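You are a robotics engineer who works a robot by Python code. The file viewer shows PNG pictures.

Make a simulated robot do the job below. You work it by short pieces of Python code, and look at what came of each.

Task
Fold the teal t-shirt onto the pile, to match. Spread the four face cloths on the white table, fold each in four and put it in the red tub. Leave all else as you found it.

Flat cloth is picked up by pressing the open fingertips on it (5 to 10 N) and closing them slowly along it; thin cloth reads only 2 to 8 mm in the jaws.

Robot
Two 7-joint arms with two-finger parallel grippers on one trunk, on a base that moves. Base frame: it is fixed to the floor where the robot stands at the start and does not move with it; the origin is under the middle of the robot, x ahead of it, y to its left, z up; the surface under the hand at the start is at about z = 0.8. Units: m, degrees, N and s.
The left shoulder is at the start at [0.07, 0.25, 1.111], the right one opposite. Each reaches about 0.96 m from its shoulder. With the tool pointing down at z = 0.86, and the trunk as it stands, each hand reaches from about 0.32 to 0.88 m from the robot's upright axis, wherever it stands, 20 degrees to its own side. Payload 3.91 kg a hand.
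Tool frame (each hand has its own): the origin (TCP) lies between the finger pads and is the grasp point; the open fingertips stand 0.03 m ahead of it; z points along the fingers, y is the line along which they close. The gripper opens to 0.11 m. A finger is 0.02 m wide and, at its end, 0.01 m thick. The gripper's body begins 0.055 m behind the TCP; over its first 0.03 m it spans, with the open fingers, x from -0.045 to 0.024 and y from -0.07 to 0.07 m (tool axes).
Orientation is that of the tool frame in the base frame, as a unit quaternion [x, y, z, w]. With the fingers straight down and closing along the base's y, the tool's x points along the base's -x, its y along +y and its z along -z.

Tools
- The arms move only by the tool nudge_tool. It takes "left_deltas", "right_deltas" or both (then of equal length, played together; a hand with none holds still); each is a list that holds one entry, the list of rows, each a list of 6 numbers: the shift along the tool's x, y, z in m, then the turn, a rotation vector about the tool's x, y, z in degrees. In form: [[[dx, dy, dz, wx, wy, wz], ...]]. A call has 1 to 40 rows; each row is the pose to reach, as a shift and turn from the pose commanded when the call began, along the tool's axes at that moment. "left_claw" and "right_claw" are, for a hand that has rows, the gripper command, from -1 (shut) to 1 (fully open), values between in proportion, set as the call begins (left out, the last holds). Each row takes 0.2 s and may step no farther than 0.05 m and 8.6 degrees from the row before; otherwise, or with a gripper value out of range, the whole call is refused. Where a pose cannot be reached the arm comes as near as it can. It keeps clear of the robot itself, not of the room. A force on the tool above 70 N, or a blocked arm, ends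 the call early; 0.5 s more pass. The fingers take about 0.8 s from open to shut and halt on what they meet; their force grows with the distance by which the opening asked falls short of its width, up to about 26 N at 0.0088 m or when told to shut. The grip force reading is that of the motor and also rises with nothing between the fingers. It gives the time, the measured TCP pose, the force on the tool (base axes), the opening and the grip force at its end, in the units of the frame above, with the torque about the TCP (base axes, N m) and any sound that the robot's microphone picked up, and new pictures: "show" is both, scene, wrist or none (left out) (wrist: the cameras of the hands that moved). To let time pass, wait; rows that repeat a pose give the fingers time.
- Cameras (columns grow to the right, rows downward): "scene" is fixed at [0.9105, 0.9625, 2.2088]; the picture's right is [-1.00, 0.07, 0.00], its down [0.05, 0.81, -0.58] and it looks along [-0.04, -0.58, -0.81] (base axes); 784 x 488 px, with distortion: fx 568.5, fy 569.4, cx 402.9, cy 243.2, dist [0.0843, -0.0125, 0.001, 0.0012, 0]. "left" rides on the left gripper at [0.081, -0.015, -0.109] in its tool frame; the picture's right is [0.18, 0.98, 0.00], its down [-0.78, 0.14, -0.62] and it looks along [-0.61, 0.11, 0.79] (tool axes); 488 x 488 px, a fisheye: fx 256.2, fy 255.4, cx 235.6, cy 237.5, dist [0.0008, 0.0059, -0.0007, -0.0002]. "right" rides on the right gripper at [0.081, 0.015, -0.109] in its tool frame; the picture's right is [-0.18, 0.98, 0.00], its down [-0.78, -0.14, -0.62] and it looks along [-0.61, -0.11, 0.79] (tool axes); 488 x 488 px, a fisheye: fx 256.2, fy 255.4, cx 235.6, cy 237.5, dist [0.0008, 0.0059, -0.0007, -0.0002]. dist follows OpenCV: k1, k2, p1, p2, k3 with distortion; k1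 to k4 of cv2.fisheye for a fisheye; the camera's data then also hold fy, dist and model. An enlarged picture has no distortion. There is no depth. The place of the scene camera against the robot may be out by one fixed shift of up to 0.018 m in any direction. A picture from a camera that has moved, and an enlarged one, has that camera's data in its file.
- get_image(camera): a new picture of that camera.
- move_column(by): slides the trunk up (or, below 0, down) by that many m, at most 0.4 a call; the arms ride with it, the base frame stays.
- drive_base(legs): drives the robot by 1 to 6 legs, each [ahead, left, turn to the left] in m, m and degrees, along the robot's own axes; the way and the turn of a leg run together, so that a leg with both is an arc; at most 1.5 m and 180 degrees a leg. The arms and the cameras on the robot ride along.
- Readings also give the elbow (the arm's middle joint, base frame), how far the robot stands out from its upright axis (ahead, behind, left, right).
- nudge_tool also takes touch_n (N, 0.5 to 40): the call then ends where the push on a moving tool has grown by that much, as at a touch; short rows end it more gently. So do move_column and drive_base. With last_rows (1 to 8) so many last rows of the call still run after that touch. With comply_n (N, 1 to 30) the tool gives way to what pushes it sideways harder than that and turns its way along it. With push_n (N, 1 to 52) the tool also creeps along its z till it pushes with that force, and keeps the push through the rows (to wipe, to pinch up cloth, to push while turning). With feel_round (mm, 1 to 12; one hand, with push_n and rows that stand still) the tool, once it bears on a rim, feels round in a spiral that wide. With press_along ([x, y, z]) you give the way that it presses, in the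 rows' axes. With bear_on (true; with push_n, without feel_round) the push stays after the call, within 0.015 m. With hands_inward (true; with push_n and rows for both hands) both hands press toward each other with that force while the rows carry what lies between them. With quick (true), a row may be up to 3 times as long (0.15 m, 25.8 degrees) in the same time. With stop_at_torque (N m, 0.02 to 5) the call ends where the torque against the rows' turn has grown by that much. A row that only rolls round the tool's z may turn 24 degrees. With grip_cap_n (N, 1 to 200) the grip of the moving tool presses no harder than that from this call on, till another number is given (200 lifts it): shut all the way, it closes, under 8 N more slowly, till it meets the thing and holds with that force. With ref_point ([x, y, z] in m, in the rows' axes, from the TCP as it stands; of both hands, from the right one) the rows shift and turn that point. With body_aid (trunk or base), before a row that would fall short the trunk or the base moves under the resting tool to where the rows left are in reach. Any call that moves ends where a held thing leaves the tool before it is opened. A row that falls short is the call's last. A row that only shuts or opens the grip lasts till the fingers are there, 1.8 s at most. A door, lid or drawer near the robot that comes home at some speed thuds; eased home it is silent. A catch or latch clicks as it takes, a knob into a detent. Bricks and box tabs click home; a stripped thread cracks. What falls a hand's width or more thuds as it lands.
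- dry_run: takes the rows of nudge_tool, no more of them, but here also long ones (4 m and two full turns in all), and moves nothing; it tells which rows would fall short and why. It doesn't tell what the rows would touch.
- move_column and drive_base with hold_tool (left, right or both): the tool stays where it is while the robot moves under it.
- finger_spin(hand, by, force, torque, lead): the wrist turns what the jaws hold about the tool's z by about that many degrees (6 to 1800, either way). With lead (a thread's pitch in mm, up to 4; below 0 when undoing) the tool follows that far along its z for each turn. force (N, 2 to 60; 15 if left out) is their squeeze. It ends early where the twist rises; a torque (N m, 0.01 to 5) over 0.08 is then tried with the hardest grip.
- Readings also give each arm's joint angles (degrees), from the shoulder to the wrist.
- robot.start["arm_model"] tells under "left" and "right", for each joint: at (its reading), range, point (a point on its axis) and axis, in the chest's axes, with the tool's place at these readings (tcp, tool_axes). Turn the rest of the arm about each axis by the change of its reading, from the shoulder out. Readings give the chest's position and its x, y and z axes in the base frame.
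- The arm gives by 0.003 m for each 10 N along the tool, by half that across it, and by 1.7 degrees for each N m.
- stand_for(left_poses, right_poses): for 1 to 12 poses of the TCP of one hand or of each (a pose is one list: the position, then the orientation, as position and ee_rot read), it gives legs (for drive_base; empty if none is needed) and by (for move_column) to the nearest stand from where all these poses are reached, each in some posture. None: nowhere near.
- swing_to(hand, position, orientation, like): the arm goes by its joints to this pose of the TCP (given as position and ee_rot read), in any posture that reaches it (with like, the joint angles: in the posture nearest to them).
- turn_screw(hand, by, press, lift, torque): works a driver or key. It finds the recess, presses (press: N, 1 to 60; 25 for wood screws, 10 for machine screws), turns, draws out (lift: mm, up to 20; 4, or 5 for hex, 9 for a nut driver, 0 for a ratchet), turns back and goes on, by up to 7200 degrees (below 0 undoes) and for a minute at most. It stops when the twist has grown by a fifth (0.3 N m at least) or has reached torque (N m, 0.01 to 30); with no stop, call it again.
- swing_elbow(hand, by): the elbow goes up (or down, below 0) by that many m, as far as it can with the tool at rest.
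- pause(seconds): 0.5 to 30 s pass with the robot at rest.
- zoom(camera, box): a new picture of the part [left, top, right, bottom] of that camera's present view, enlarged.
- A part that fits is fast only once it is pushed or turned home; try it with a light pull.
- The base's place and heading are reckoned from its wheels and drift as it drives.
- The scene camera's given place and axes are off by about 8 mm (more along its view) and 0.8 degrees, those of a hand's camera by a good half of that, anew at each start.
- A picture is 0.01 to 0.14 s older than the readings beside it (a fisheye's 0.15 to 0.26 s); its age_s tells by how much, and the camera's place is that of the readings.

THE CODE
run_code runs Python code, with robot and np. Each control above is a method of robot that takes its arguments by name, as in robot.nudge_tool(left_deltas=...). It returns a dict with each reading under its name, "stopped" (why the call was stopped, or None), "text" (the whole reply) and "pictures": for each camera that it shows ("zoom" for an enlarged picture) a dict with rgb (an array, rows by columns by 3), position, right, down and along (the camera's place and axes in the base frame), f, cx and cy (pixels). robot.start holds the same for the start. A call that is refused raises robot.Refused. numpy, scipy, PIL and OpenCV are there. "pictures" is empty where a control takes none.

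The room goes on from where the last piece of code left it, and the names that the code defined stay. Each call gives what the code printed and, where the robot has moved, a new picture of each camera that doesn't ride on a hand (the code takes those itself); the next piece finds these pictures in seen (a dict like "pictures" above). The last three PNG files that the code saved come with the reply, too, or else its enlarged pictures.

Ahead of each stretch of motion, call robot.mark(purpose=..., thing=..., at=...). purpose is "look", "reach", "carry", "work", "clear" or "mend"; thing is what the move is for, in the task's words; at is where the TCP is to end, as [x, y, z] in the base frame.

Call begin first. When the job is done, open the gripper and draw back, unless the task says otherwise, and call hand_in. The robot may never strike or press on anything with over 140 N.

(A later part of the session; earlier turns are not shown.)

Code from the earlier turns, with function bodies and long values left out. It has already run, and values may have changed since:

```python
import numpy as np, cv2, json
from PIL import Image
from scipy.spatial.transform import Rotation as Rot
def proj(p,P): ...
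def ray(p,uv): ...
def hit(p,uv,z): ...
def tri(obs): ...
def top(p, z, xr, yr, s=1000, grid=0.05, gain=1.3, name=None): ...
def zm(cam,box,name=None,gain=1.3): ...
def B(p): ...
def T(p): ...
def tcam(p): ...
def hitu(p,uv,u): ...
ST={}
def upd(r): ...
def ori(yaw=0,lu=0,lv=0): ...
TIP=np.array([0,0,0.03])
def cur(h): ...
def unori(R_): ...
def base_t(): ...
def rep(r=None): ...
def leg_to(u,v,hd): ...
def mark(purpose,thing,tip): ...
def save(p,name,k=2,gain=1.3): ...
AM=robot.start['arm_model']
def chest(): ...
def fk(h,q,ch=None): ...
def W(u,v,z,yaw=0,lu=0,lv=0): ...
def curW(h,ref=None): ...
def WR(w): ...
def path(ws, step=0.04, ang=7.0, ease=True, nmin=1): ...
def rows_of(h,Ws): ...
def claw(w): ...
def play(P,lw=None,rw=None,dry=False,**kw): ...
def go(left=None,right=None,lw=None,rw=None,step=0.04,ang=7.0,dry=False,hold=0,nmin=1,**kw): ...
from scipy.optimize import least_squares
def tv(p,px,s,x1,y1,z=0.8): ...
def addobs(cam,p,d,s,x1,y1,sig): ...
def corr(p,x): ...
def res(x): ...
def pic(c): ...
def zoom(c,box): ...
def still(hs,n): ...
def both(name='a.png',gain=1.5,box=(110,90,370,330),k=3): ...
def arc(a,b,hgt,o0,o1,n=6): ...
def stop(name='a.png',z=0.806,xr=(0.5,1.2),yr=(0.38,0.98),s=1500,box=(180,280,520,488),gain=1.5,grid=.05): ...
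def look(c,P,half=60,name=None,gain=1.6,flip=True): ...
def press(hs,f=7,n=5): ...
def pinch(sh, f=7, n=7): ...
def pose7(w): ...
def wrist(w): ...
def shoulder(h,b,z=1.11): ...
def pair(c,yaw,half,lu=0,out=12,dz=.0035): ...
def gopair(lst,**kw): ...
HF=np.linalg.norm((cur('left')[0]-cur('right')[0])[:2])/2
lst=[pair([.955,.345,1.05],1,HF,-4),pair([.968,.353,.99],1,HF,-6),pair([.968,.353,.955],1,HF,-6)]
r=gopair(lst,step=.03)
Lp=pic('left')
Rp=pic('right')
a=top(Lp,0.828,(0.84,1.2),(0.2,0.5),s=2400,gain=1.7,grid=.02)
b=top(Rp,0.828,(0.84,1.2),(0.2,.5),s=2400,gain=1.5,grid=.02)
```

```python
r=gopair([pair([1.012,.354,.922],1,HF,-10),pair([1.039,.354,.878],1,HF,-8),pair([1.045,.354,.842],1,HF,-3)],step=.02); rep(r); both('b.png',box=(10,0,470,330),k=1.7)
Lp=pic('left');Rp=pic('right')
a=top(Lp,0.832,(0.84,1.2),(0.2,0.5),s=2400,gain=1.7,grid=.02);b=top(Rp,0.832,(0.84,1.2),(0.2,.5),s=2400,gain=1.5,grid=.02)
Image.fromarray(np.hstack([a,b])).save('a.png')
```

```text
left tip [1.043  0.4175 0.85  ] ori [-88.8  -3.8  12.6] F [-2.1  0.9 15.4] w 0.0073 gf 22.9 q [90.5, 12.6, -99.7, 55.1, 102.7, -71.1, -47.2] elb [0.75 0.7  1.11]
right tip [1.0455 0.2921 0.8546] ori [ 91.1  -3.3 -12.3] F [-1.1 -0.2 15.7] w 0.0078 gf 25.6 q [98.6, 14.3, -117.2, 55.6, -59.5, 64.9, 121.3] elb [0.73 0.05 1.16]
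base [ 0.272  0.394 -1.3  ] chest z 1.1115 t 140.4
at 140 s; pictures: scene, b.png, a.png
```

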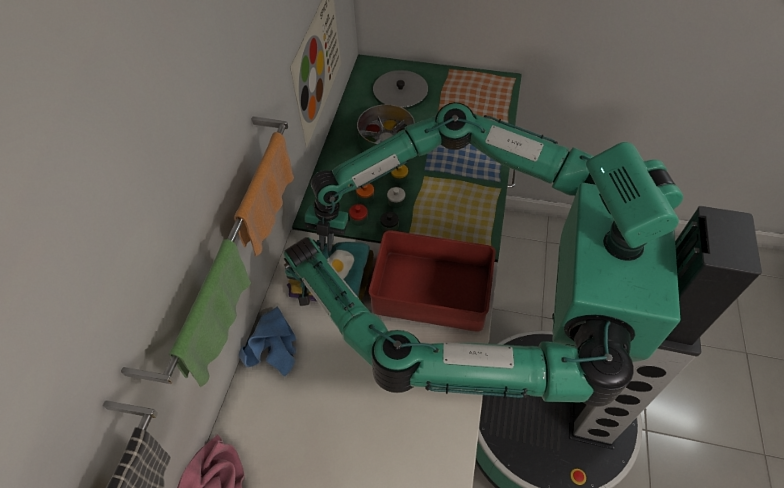

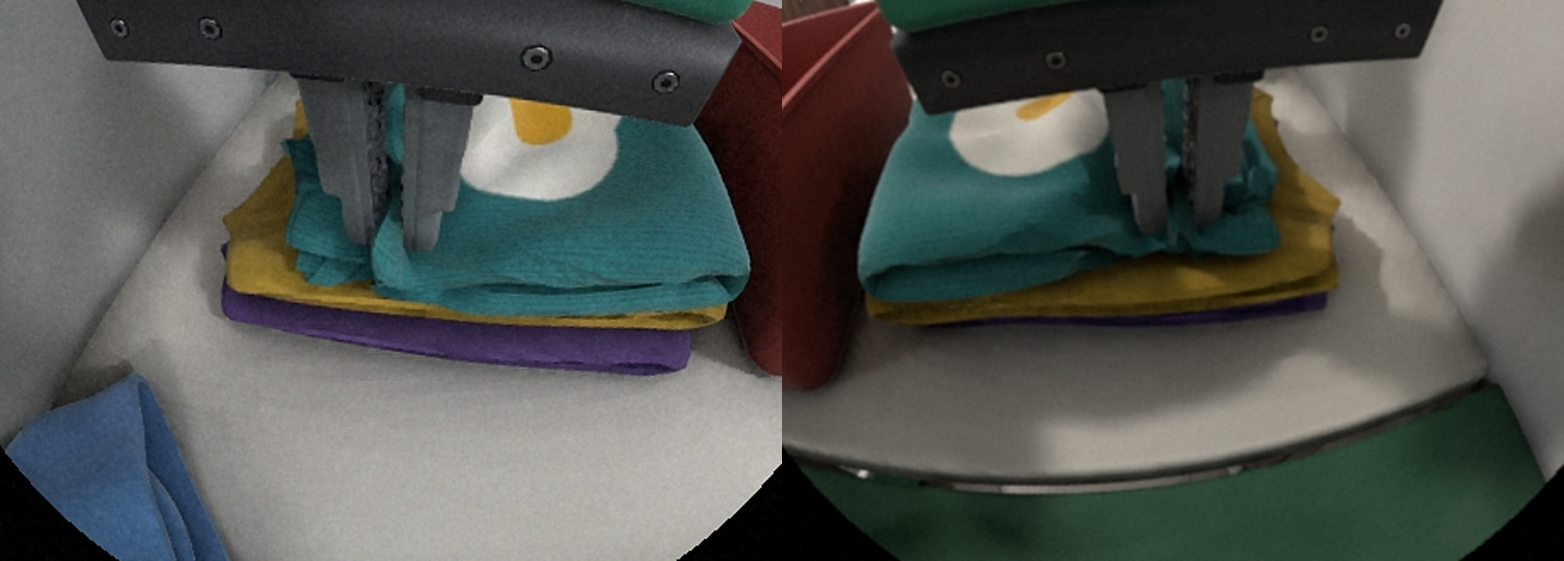

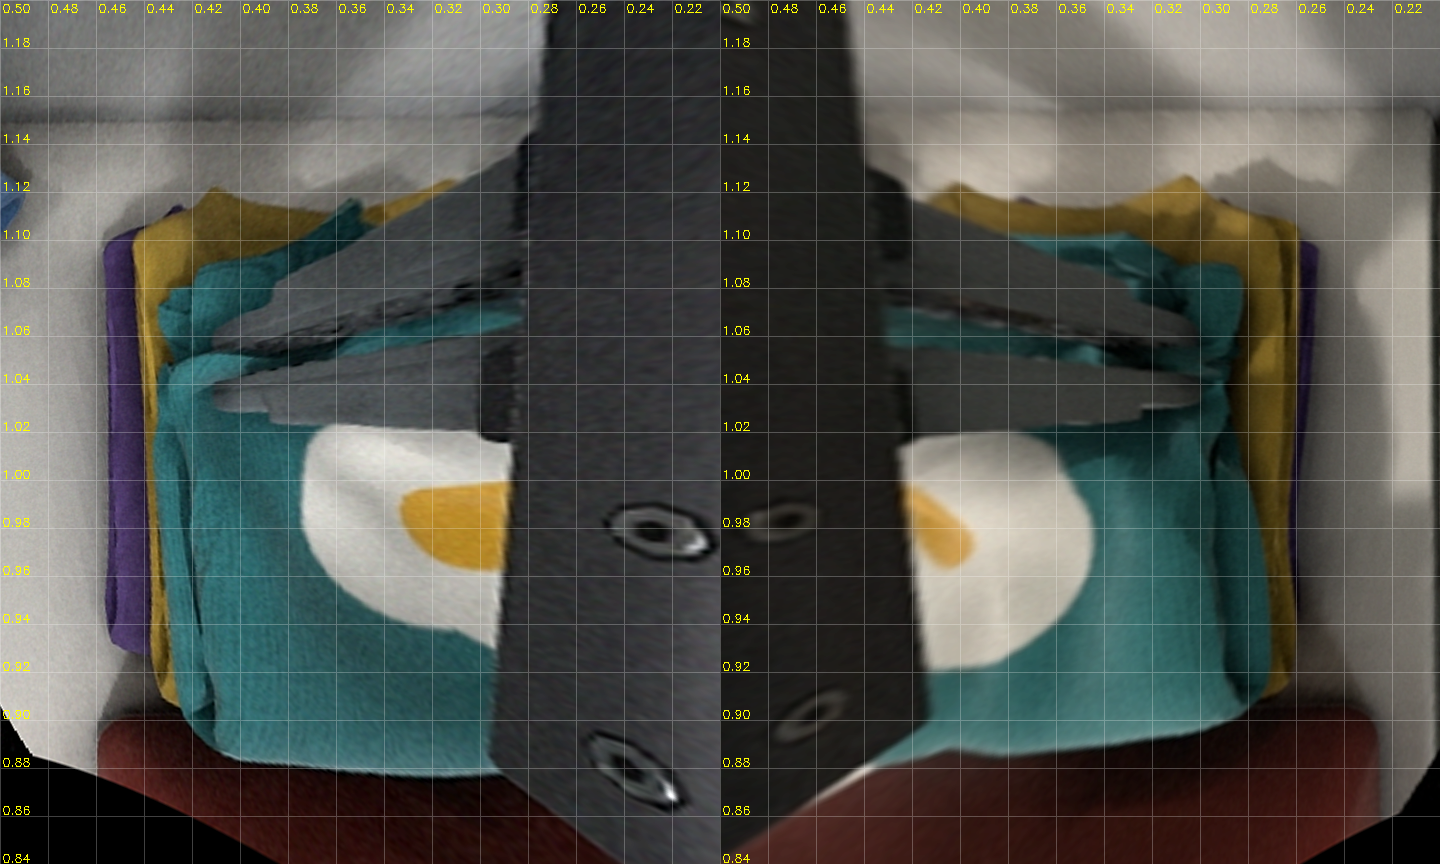

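```python
hs=['left','right']
r=play({h:[curW(h)+[0,0,.004,0,1,0],curW(h)+[0,0,.007,0,2,0]] for h in hs}); rep(r)
mark('clear','teal t-shirt',[1.0,.354,.93])
for w in(.028,.049):
    r=play({h:[curW(h)+[.008,0,0,0,.5,0],curW(h)+[.0105,0,0,0,.7,0],curW(h)+[.0105,0,0,0,.7,0]] for h in hs},lw=w,rw=w,push_n=2.5)
rep(r); both('b.png',box=(10,0,470,330),k=1.7)
```

```text
left tip [1.0434 0.4171 0.8516] ori [-88.9  -1.6  12.3] F [-1.   0.7  6.7] w 0.0073 gf 23.4 q [90.5, 11.5, -99.0, 52.6, 104.1, -73.8, -48.9] elb [0.75 0.69 1.11]
right tip [1.0458 0.2923 0.8559] ori [ 91.1  -1.2 -12.4] F [-0.9  0.3  7.7] w 0.0078 gf 25.7 q [98.3, 13.4, -116.6, 53.3, -58.1, 67.8, 120.0] elb [0.73 0.06 1.16]
base [ 0.272  0.394 -1.3  ] chest z 1.1107 t 141.3
left tip [1.0648 0.4172 0.8508] ori [-88.8  -0.   12.3] F [-0.8  0.1  1.7] w 0.0468 gf 0.3 q [89.4, 7.2, -97.6, 42.3, 105.2, -77.0, -54.6] elb [0.75 0.66 1.1 ]
right tip [1.0669 0.292  0.8537] ori [ 91.    0.6 -12. ] F [-0.7 -0.7  1.6] w 0.049 gf 0.7 q [95.7, 9.1, -115.5, 42.5, -56.5, 72.8, 114.9] elb [0.74 0.09 1.14]
base [ 0.272  0.394 -1.3  ] chest z 1.111 t 143.6
at 144 s; pictures: scene, b.png
```

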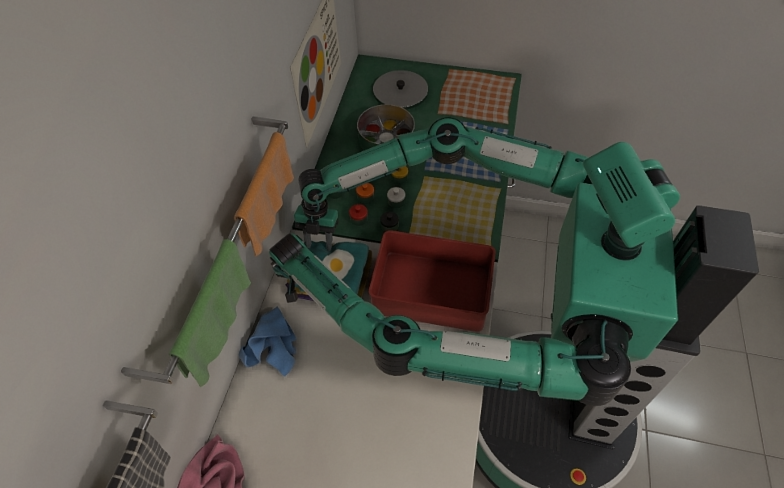

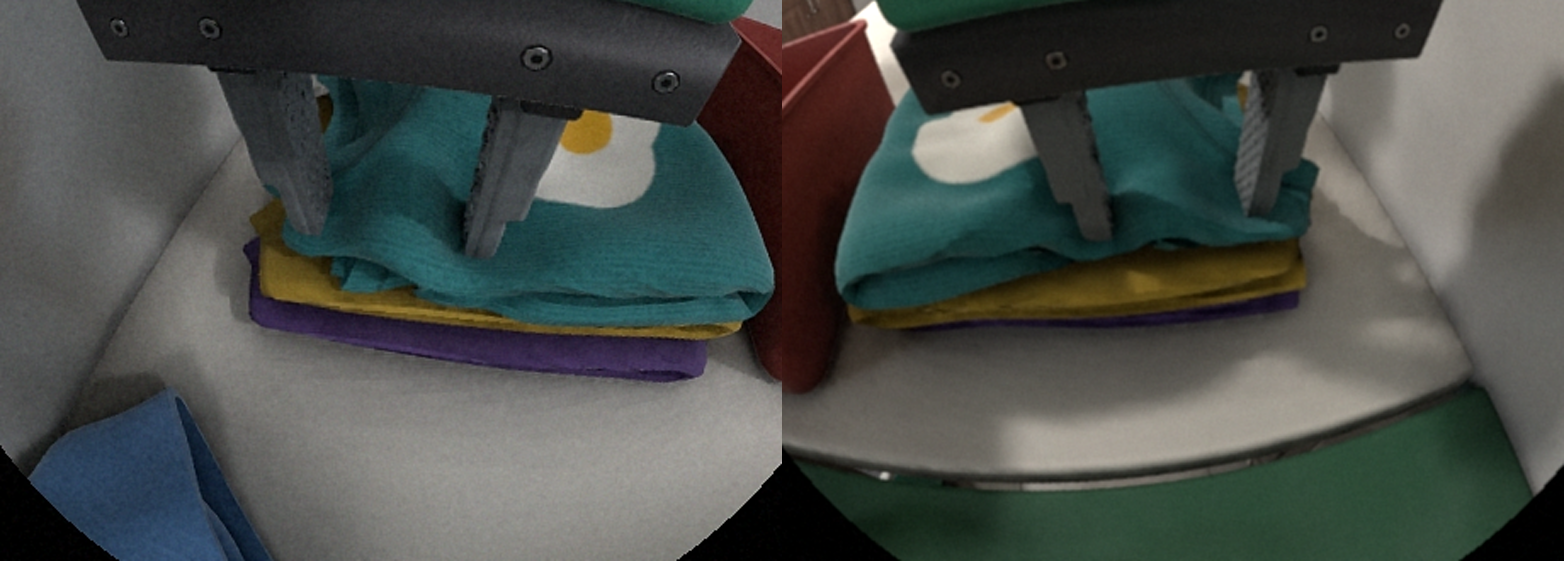

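```python
r=gopair([pair([1.06,.354,.878],1,HF,-10),pair([1.0,.354,.93],1,HF+.02,-16),pair([.90,.354,1.0],1,HF+.07,-14)],step=.035); rep(r); both('b.png',box=(10,0,470,330),k=1.7)
zp=zoom('scene',[275,225,395,325]); save(zp,'a.png',1.6,1.5)
a=top(pic('left'),0.845,(0.84,1.2),(0.2,0.5),s=2400,gain=1.7,grid=.02);b=top(pic('right'),0.845,(0.84,1.2),(0.2,.5),s=2400,gain=1.5,grid=.02)
Image.fromarray(np.hstack([a,b])).save('c.png')
```

```text
left tip [0.8974 0.4863 0.9988] ori [-89.1 -14.4  11.6] F [-0.4 -0.3  0.8] w 0.0496 gf 0.1 q [108.6, 37.0, -99.3, 103.1, 95.9, -72.2, -22.0] elb [0.67 0.86 1.21]
right tip [0.9023 0.2212 1.0032] ori [ 91.4 -14.  -11.9] F [0.8 0.1 0.5] w 0.049 gf 0.0 q [125.8, 38.0, -122.9, 102.0, -68.6, 58.5, 142.2] elb [ 0.61 -0.1   1.29]
base [ 0.272  0.394 -1.3  ] chest z 1.1105 t 145.8
at 146 s; pictures: scene, b.png, a.png, c.png
```

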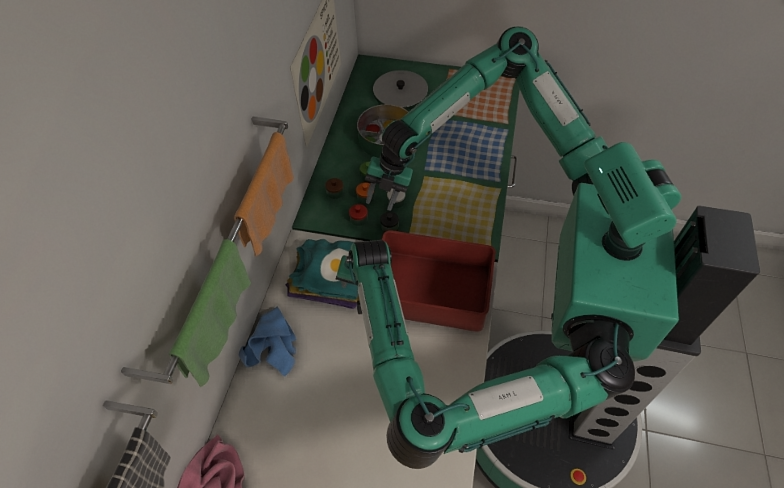

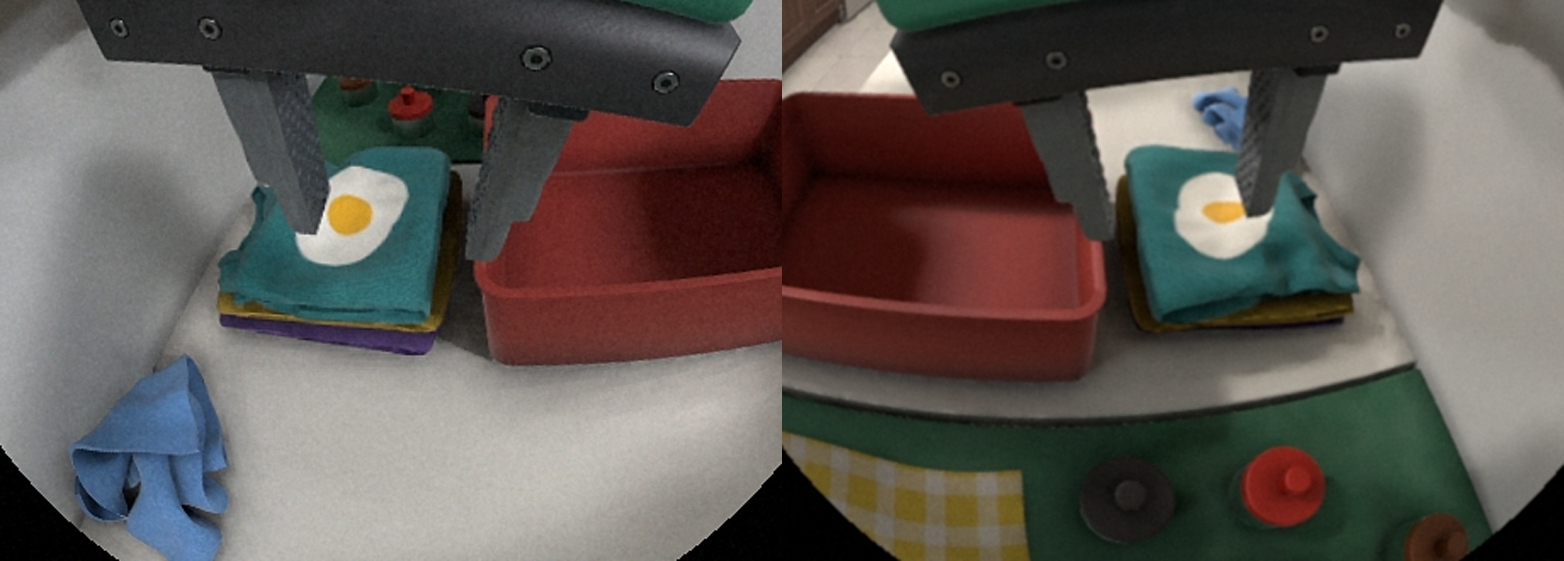

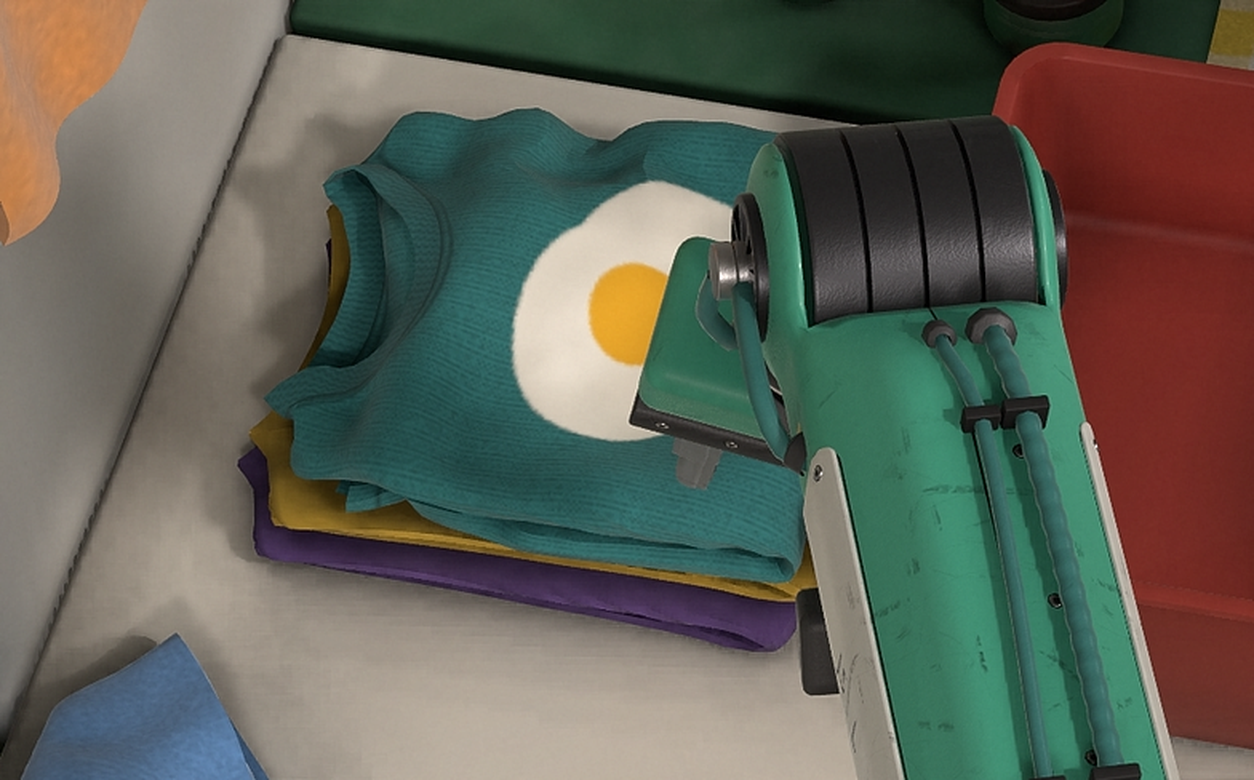

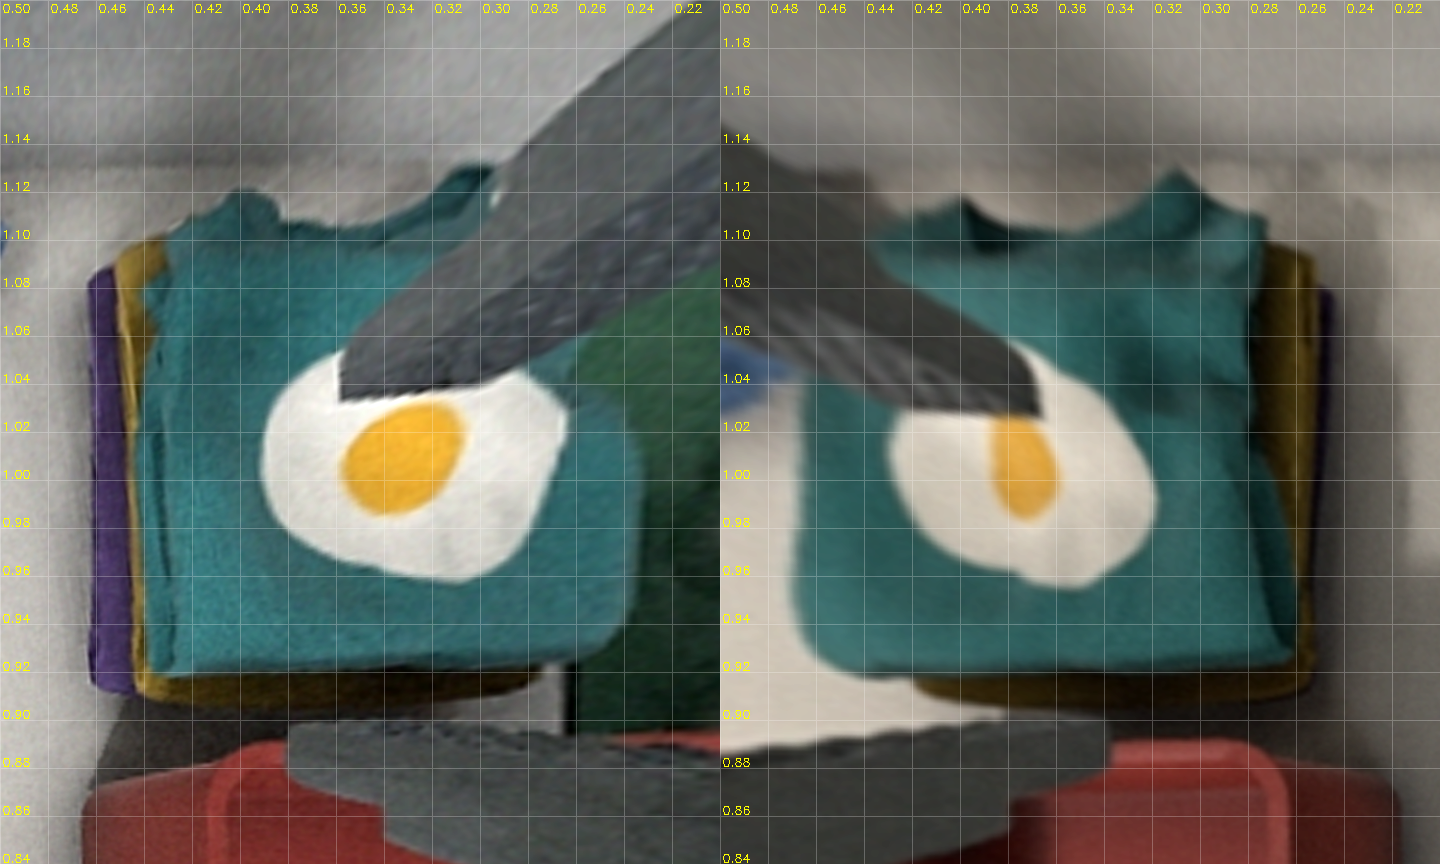

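```python
zl=look('left',[1.02,.39,.845],85,'a.png',1.8); zr=look('right',[1.02,.31,.845],80,'b.png',1.6)
```

```text
at 146 s; pictures: a.png, b.png
```

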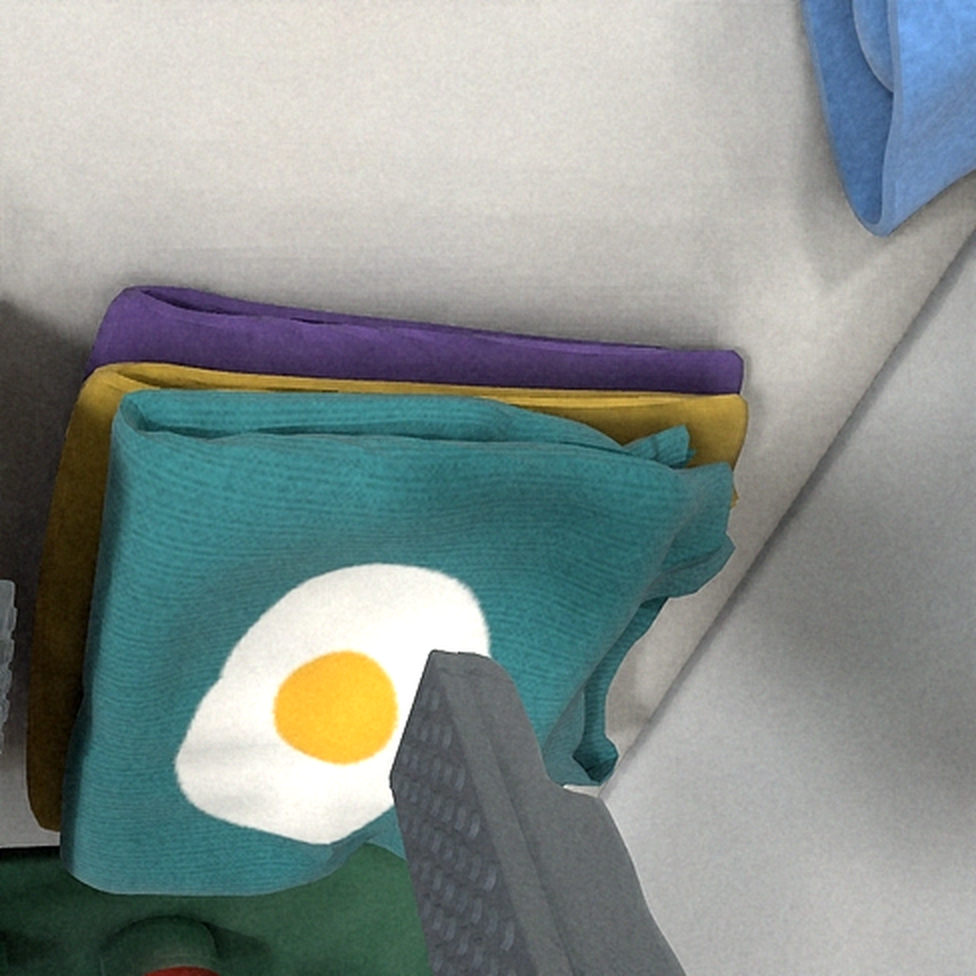

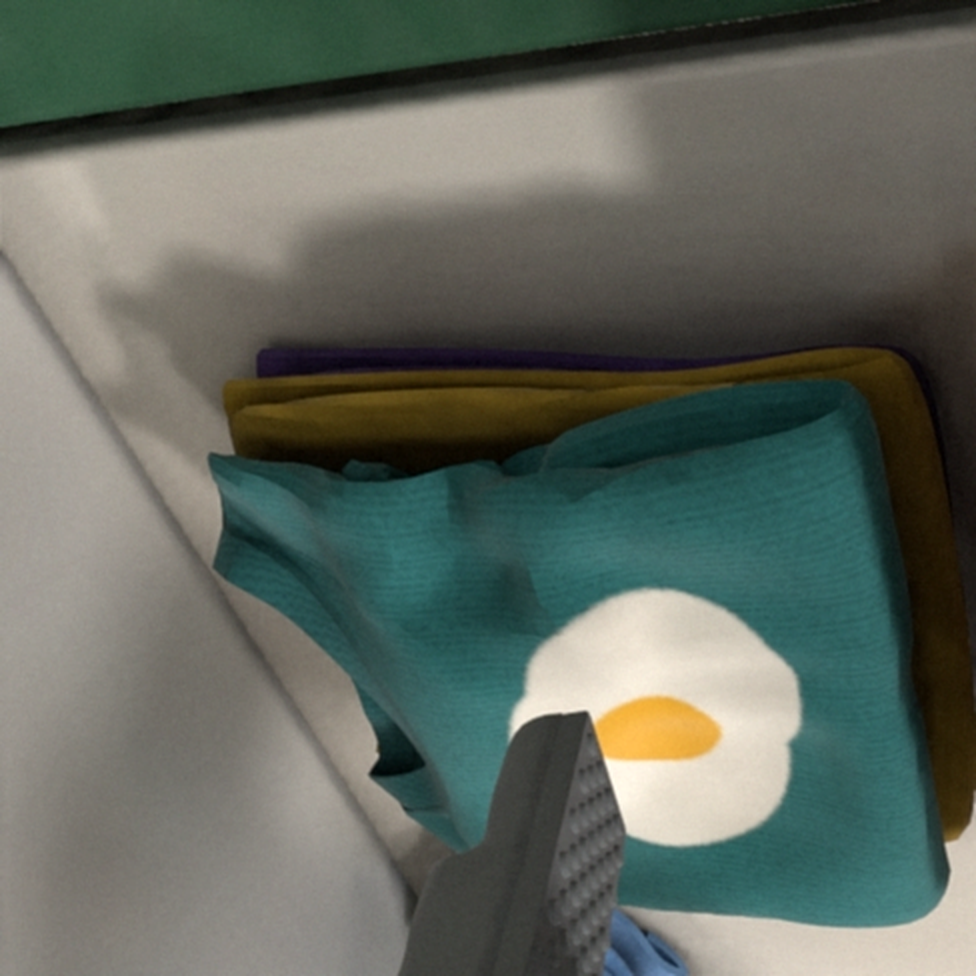

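```python
print('yolk',tri([(zl,(168,353.5)),(zr,(327.5,364))]))
print('neck L pt',tri([(zl,(367,274)),(zr,(185,387))]))
print('yellow shoulder L',tri([(zl,(373,199)),(zp,(272/1.6,524/1.6))]))
# scene offset after the drive
zs=zoom('scene',[275,225,395,325])
print('yolk scene',hit(zs,(636/1.6,314/1.6),0.865))
for z in(.86,.87,.88,.89):
    print(z,hit(zr,(205,345),z).round(3),hit(zl,(300,325),z).round(3),hit(zs,(462/1.6,255/1.6),z).round(3))
```

```text
yolk (array([0.99439772, 0.35337884, 0.86645139]), [0.0016315269280047671, 0.0016315269280047918])
neck L pt (array([1.12119908, 0.40206661, 0.84354623]), [0.0019797188863359023, 0.0019797188863363894])
yellow shoulder L (array([1.10223949, 0.44420109, 0.83777033]), [0.0024703902328569384, 0.002470390232857081])
yolk scene [0.99296004 0.34807498 0.865     ]
0.86 [1.071 0.345 0.86 ] [1.082 0.372 0.86 ] [1.062 0.333 0.86 ]
0.87 [1.063 0.336 0.87 ] [1.073 0.381 0.87 ] [1.059 0.339 0.87 ]
0.88 [1.055 0.327 0.88 ] [1.064 0.389 0.88 ] [1.056 0.345 0.88 ]
0.89 [1.047 0.317 0.89 ] [1.054 0.398 0.89 ] [1.053 0.351 0.89 ]
at 146 s; pictures: 240_zoom.png
```

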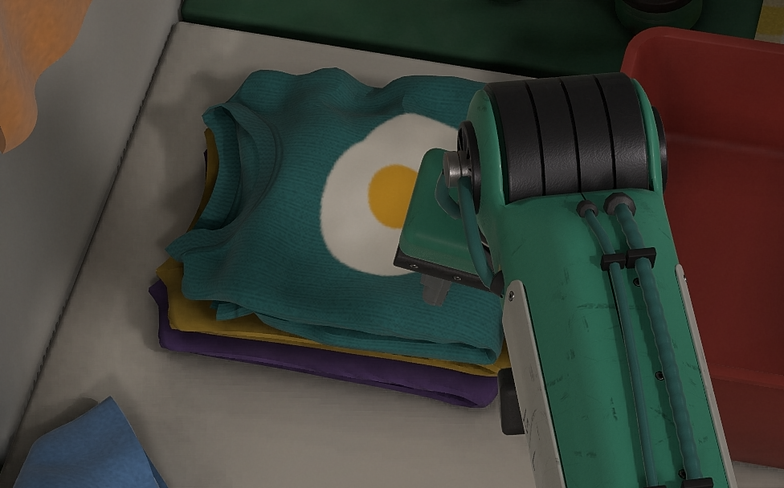

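```python
mark('mend','teal t-shirt',[1.06,.354,.86])
r=gopair([pair([1.0,.354,.935],1,.06,-14,20),pair([1.048,.354,.893],1,.042,-12,22)],lw=0,rw=0,step=.035)
r=gopair([pair([1.056,.354,.872],1,.042,-12,22),pair([1.066,.354,.854],1,.044,-12,22)],step=.008,touch_n=6); rep(r); both('b.png',box=(10,0,470,330),k=1.7)
```

```text
left tip [1.0654 0.3973 0.8551] ori [-89.3 -12.4  21.8] F [-1.2 -0.8  3.3] w 0.0 gf 20.6 q [88.8, 15.9, -97.1, 60.0, 100.1, -58.8, -46.8] elb [0.74 0.72 1.1 ]
right tip [1.0658 0.3102 0.8596] ori [ 91.2 -11.5 -22.3] F [-1.   0.5  3.6] w 0.0 gf 17.8 q [97.1, 18.4, -113.7, 60.4, -60.1, 52.6, 120.2] elb [0.72 0.02 1.15]
base [ 0.272  0.394 -1.3  ] chest z 1.112 t 150.0
at 151 s; pictures: scene, b.png
```

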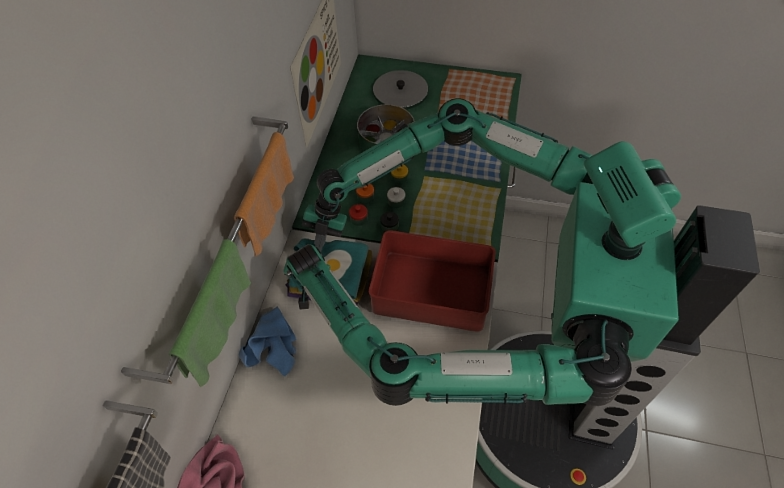

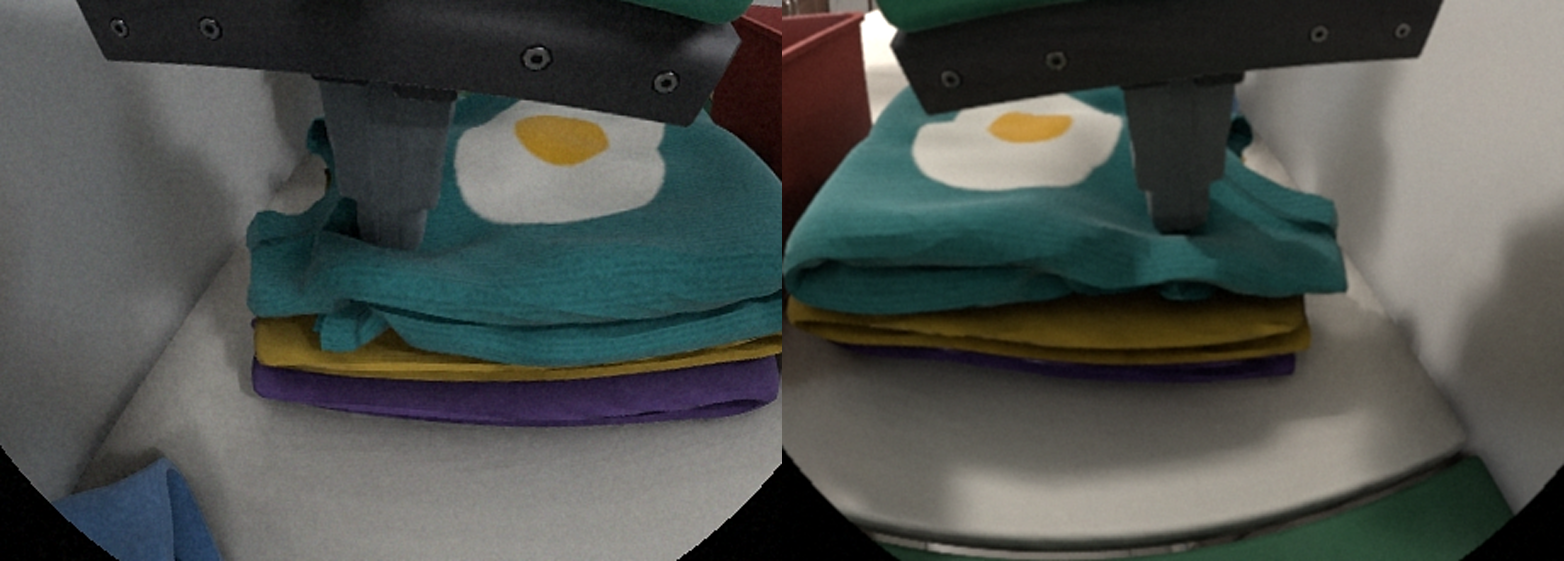

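```python
def Wd(p,az,el,xh,ref):
    a,e=np.radians([az,el]); z=np.array([np.cos(e)*np.cos(a),np.cos(e)*np.sin(a),np.sin(e)])
    x=np.array(xh,float); x=x-z*(x@z); x/=np.linalg.norm(x); R_=Rot.from_matrix(np.stack([x,np.cross(z,x),z],1))
    o=unori(R_); o[0]+=360*np.round((ref-o[0])/360); return np.r_[p,o]
def ik(h,w,q0,ch=None,wq=0.02):
    R_=WR(w); t=w[:3]-R_.apply(TIP); rg=np.array(AM[h]['range']); q0=np.array(q0,float)
    def f(q):
        p,Rq,_=fk(h,q,ch); return np.r_[(p-t)*1000,np.degrees((Rq*R_.inv()).as_rotvec())*3,(q-q0)*wq]
    s=least_squares(f,np.clip(q0,rg[:,0]+3.1,rg[:,1]-3.1),bounds=(rg[:,0]+3,rg[:,1]-3))
    return s.x,float(np.linalg.norm(s.fun[:6]))
def track(h,Ws,ch=None,every=3):
    q=np.array(ST[h+'_joint angles'])
    for i,w in enumerate(Ws):
        q,e=ik(h,w,q,ch)
        if i%every==0 or i==len(Ws)-1:
            _,_,pts=fk(h,q,ch); print(h,i,q.round(0),'err %.1f'%e,'elb',pts[3].round(2),'wr',pts[5].round(2))
    return q
for azi,el in((30,25),(40,35)):
    lwp=[W(1.05,.40,.89,-89,-14,22),W(.96,.48,.96,-90,-35,22),Wd([.95,.57,1.06],-azi,-10,[0,1,0],-90),Wd([1.04,.57,1.12],-azi,el,[0,1,0],-90),Wd([1.10,.535,1.18],-azi,el,[0,1,0],-90)]
    rwp=[W(1.05,.31,.89,-269,-14,-22),W(.96,.27,.96,-270,-35,-22),Wd([.95,.26,1.06],azi,-10,[0,-1,0],-270),Wd([1.04,.27,1.10],azi,el,[0,-1,0],-270),Wd([1.10,.305,1.16],azi,el,[0,-1,0],-270)]
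    print(np.round(lwp[-1],1),np.round(rwp[-1],1))
    r=go(left=lwp,right=rwp,dry=True)
    P=path({'left':lwp,'right':rwp})
    for h in P: track(h,P[h],every=4)
```

```text
[   1.1    0.5    1.2 -133.7  -99.6   57.5] [   1.1    0.3    1.2 -226.3  -99.6  -57.5]
21 rows: every row is in reach
left 0 [ 90.  17. -97.  63. 100. -59. -45.] err 0.0 elb [0.74 0.73 1.11] wr [1.01 0.48 1.08]
left 4 [  99.   41. -100.  105.   70.  -51.  -15.] err 0.0 elb [0.67 0.88 1.16] wr [0.84 0.55 1.12]
left 8 [ 98.  57. -98. 118.  43. -39. -14.] err 0.0 elb [0.59 0.96 1.14] wr [0.78 0.64 1.12]
left 12 [ 81.  63. -84. 121.   3. -29.  -5.] err 0.0 elb [0.55 0.98 1.08] wr [0.76 0.68 1.08]
left 16 [ 54.  51. -57. 108. -53. -21.  17.] err 0.0 elb [0.57 0.94 0.97] wr [0.83 0.67 1.02]
left 20 [ 66.  38. -57.  89. -57. -16.  19.] err 0.0 elb [0.66 0.87 0.99] wr [0.93 0.63 1.09]
right 0 [  99.   19. -114.   64.  -61.   52.  123.] err 0.0 elb [0.72 0.02 1.17] wr [1.01 0.23 1.08]
right 4 [ 118.   36. -125.  104. -100.   34.  166.] err 0.0 elb [ 0.64 -0.09  1.26] wr [0.84 0.19 1.12]
right 8 [  97.   50.  -97.  117. -139.   42.  169.] err 0.0 elb [ 0.61 -0.16  1.14] wr [0.78 0.17 1.12]
right 12 [  55.   46.  -52.  120. -161.   39.  142.] err 0.0 elb [ 0.58 -0.14  0.96] wr [0.76 0.15 1.08]
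right 16 [  34.   22.  -26.  106. -161.   14.   97.] err 0.0 elb [ 0.56 -0.01  0.81] wr [0.83 0.16 1.01]
right 20 [  51.   15.  -30.   86. -160.    8.   94.] err 0.0 elb [0.65 0.04 0.88] wr [0.93 0.21 1.07]
[   1.1    0.5    1.2 -155.7  -95.8   80.3] [   1.1    0.3    1.2 -204.3  -95.8  -80.3]
24 rows: every row is in reach
left 0 [ 90.  17. -97.  63. 100. -59. -45.] err 0.0 elb [0.74 0.73 1.11] wr [1.01 0.48 1.08]
left 4 [  99.   40. -100.  105.   70.  -51.  -15.] err 0.0 elb [0.67 0.88 1.16] wr [0.84 0.55 1.12]
left 8 [ 99.  58. -99. 116.  55. -33. -25.] err 0.0 elb [0.58 0.96 1.15] wr [0.79 0.66 1.13]
left 12 [ 82.  65. -84. 117.  28. -14. -25.] err 0.0 elb [0.54 0.99 1.09] wr [0.78 0.71 1.09]
left 16 [ 42.  52. -41. 110.  -5.  -4. -30.] err 0.0 elb [0.54 0.94 0.93] wr [0.81 0.71 1.03]
left 20 [ 38.  27. -21.  92. -18.  16. -50.] err 0.0 elb [0.59 0.81 0.84] wr [0.9  0.69 0.99]
left 23 [ 51.  22. -27.  80. -19.  15. -48.] err 0.0 elb [0.65 0.78 0.89] wr [0.96 0.65 1.05]
right 0 [  99.   19. -114.   64.  -61.   52.  123.] err 0.0 elb [0.72 0.02 1.17] wr [1.01 0.23 1.08]
right 4 [ 118.   36. -125.  104. -100.   34.  166.] err 0.0 elb [ 0.64 -0.09  1.26] wr [0.84 0.19 1.12]
right 8 [ 107.   50. -108.  114. -130.   31.  167.] err 0.0 elb [ 0.6  -0.16  1.18] wr [0.79 0.15 1.13]
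right 12 [  83.   56.  -85.  116. -161.   20.  164.] err 0.0 elb [ 0.57 -0.19  1.09] wr [0.78 0.12 1.09]
right 16 [  42.   41.  -41.  109. -161.    9.  119.] err 0.0 elb [ 0.56 -0.12  0.89] wr [0.81 0.12 1.02]
right 20 [  42.   25.  -35.   89. -161.  -15.   92.] err 0.0 elb [ 0.6  -0.02  0.85] wr [0.9  0.15 0.97]
right 23 [  55.   19.  -39.   77. -161.  -14.   95.] err 0.0 elb [0.66 0.02 0.9 ] wr [0.96 0.19 1.03]
at 151 s; pictures: scene
```

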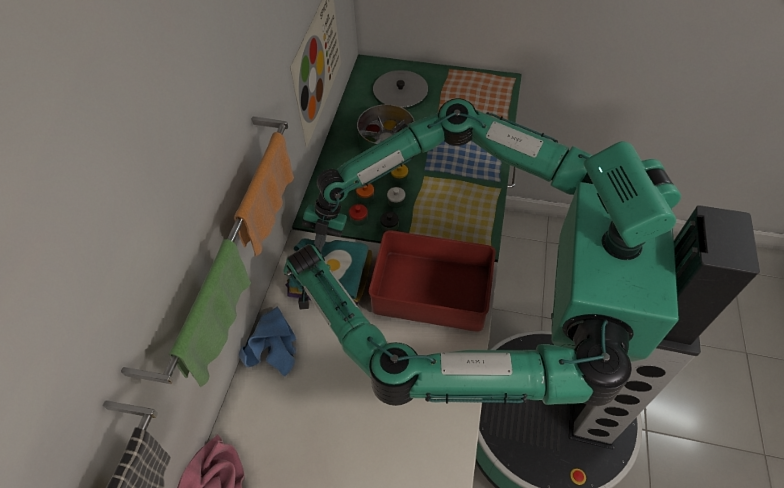

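```python
UP=[0,0,1]
lwp=[W(1.052,.402,.885,-89,-14,22),W(.98,.50,.98,-85,-20,32),Wd([.97,.62,1.13],-45,-25,UP,-90)]
rwp=[W(1.052,.306,.89,-269,-14,-22),W(.98,.26,.98,-275,-20,-32),Wd([.97,.22,1.12],45,-25,UP,-270)]
print(np.round(lwp[-1],1),np.round(rwp[-1],1))
le=[Wd([1.06,.58,1.17],-45,-20,UP,-90),Wd([1.10,.535,1.18],-45,-20,UP,-90)];re=[Wd([1.06,.26,1.15],45,-20,UP,-270),Wd([1.10,.305,1.16],45,-20,UP,-270)]
r=go(left=lwp+le,right=rwp+re,dry=True)
P=path({'left':lwp+le,'right':rwp+re})
for h in P: track(h,P[h],every=3)
```

```text
[   1.     0.6    1.1 -225.   -46.    46. ] [   1.     0.2    1.1 -135.   -46.   -46. ]
32 rows: left hand would fall short: row 26, 27, 28, 29, 30, 31, 32 (row 26: joint 7 at its end (1 is at the shoulder); short by 0.006 m and 5.0 degrees; another posture of the arm reaches the last pose; with body_aid the robot looks for a place from which the rows are in reach)
left 0 [ 90.  18. -97.  64.  99. -59. -44.] err 0.0 elb [0.74 0.73 1.11] wr [1.01 0.48 1.07]
left 3 [ 96.  35. -95.  86.  98. -55. -35.] err 0.0 elb [0.69 0.85 1.14] wr [0.93 0.56 1.14]
left 6 [ 97.  48. -90.  96. 101. -52. -47.] err 0.0 elb [0.63 0.92 1.15] wr [0.89 0.66 1.18]
left 9 [ 96.  53. -87.  98. 101. -51. -68.] err 0.0 elb [0.61 0.94 1.14] wr [0.88 0.69 1.19]
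left 12 [ 95.  55. -85.  99. 100. -50. -89.] err 0.0 elb [0.6  0.95 1.14] wr [0.87 0.7  1.19]
left 15 [  94.   57.  -83.  100.  100.  -48. -110.] err 0.0 elb [0.59 0.96 1.13] wr [0.86 0.72 1.2 ]
left 18 [  93.   59.  -81.  101.  100.  -47. -131.] err 0.0 elb [0.58 0.97 1.13] wr [0.85 0.73 1.2 ]
left 21 [  92.   61.  -80.  102.   99.  -46. -152.] err 0.0 elb [0.57 0.97 1.13] wr [0.85 0.74 1.2 ]
left 24 [  76.   59.  -57.  104.   90.  -53. -169.] err 2.8 elb [0.57 0.97 1.07] wr [0.84 0.75 1.21]
left 27 [ 107.   61.  -95.  104.   90.  -30. -169.] err 20.3 elb [0.56 0.97 1.17] wr [0.84 0.73 1.23]
left 30 [ 106.   45.  -94.   86.   90.  -27. -169.] err 24.3 elb [0.64 0.9  1.19] wr [0.92 0.67 1.25]
left 31 [ 106.   43.  -94.   84.   90.  -27. -169.] err 23.9 elb [0.65 0.89 1.19] wr [0.93 0.66 1.25]
right 0 [ 100.   20. -115.   65.  -62.   51.  123.] err 0.0 elb [0.72 0.01 1.17] wr [1.01 0.23 1.08]
right 3 [ 109.   33. -115.   85.  -64.   45.  134.] err 0.0 elb [ 0.67 -0.07  1.21] wr [0.93 0.17 1.14]
right 6 [ 112.   43. -112.   94.  -65.   40.  128.] err 0.0 elb [ 0.62 -0.13  1.22] wr [0.89 0.13 1.17]
right 9 [ 111.   46. -109.   97.  -68.   39.  109.] err 0.0 elb [ 0.61 -0.14  1.21] wr [0.88 0.11 1.18]
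right 12 [ 110.   48. -106.   98.  -71.   38.   91.] err 0.0 elb [ 0.6  -0.15  1.2 ] wr [0.87 0.1  1.19]
right 15 [ 109.   50. -104.  100.  -74.   38.   72.] err 0.0 elb [ 0.6  -0.16  1.19] wr [0.86 0.1  1.19]
right 18 [ 108.   51. -102.  101.  -77.   37.   54.] err 0.0 elb [ 0.59 -0.17  1.19] wr [0.85 0.09 1.2 ]
right 21 [ 107.   53. -100.  102.  -80.   35.   35.] err 0.0 elb [ 0.58 -0.17  1.18] wr [0.85 0.09 1.2 ]
right 24 [107.  54. -98. 104. -82.  33.  17.] err 0.0 elb [ 0.58 -0.18  1.18] wr [0.84 0.08 1.2 ]
right 27 [106.  52. -95. 100. -84.  28.   4.] err 0.0 elb [ 0.59 -0.17  1.18] wr [0.85 0.09 1.22]
right 30 [102.  37. -91.  80. -77.  28.  -4.] err 0.0 elb [ 0.66 -0.09  1.18] wr [0.94 0.15 1.23]
right 31 [102.  34. -91.  78. -77.  28.  -4.] err 0.0 elb [ 0.67 -0.08  1.18] wr [0.95 0.16 1.24]
at 151 s; pictures: scene
```

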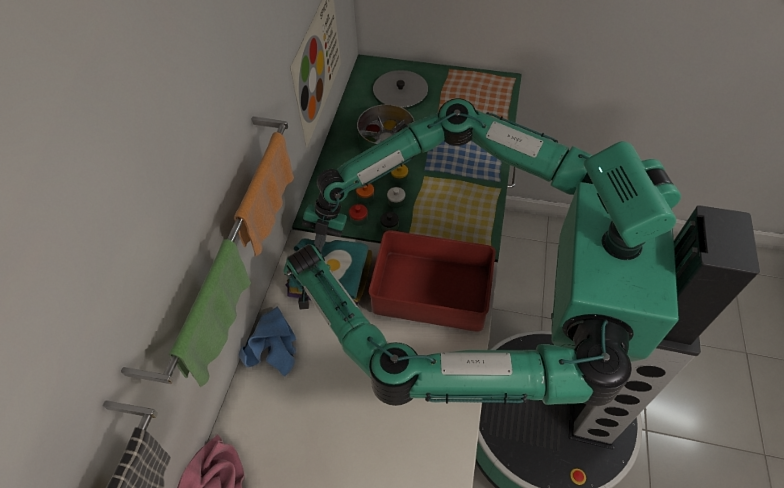

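```python
DN=[0,0,-1]
lwp=[W(1.052,.402,.885,-89,-14,22),W(.98,.50,.98,-75,-22,30),Wd([.98,.62,1.12],-45,-20,DN,-45)]
rwp=[W(1.052,.306,.89,-267,-14,-22),W(.97,.26,.99,-215,-22,-30),Wd([.98,.22,1.12],45,-20,UP,-135)]
le=[Wd([1.06,.58,1.17],-45,-15,DN,-45),Wd([1.10,.535,1.18],-45,-15,DN,-45)];re=[Wd([1.06,.26,1.15],45,-15,UP,-135),Wd([1.10,.305,1.16],45,-15,UP,-135)]
r=go(left=lwp+le,right=rwp+re,dry=True)
if 'short' not in r['text']:
    mark('reach','orange face cloth',[1.10,.305,1.16])
    r=go(left=lwp,right=rwp,lw=.03,rw=.03,ang=7.5); rep(r)
    La=pic('left');Ra=pic('right'); save(La,'a.png',2,1.6); save(Ra,'b.png',2,1.4)
    zp=zoom('scene',[200,105,400,325]); save(zp,'c.png',1.8,1.5)
```

```text
27 rows: every row is in reach
left tip [0.9801 0.6197 1.1194] ori [-44.6 -49.5  49.2] F [-1.3 -0.5  1.6] w 0.03 gf 0.0 q [96.3, 64.9, -85.1, 104.5, 102.2, -29.9, -7.2] elb [0.54 0.99 1.13]
right tip [0.9799 0.2209 1.1183] ori [-134.8  -49.5  -49.5] F [2.  0.7 0.6] w 0.03 gf 0.0 q [105.4, 56.2, -97.4, 105.1, -86.9, 23.1, 6.7] elb [ 0.57 -0.19  1.17]
base [ 0.272  0.394 -1.3  ] chest z 1.1113 t 156.2
at 156 s; pictures: scene, a.png, b.png, c.png
```

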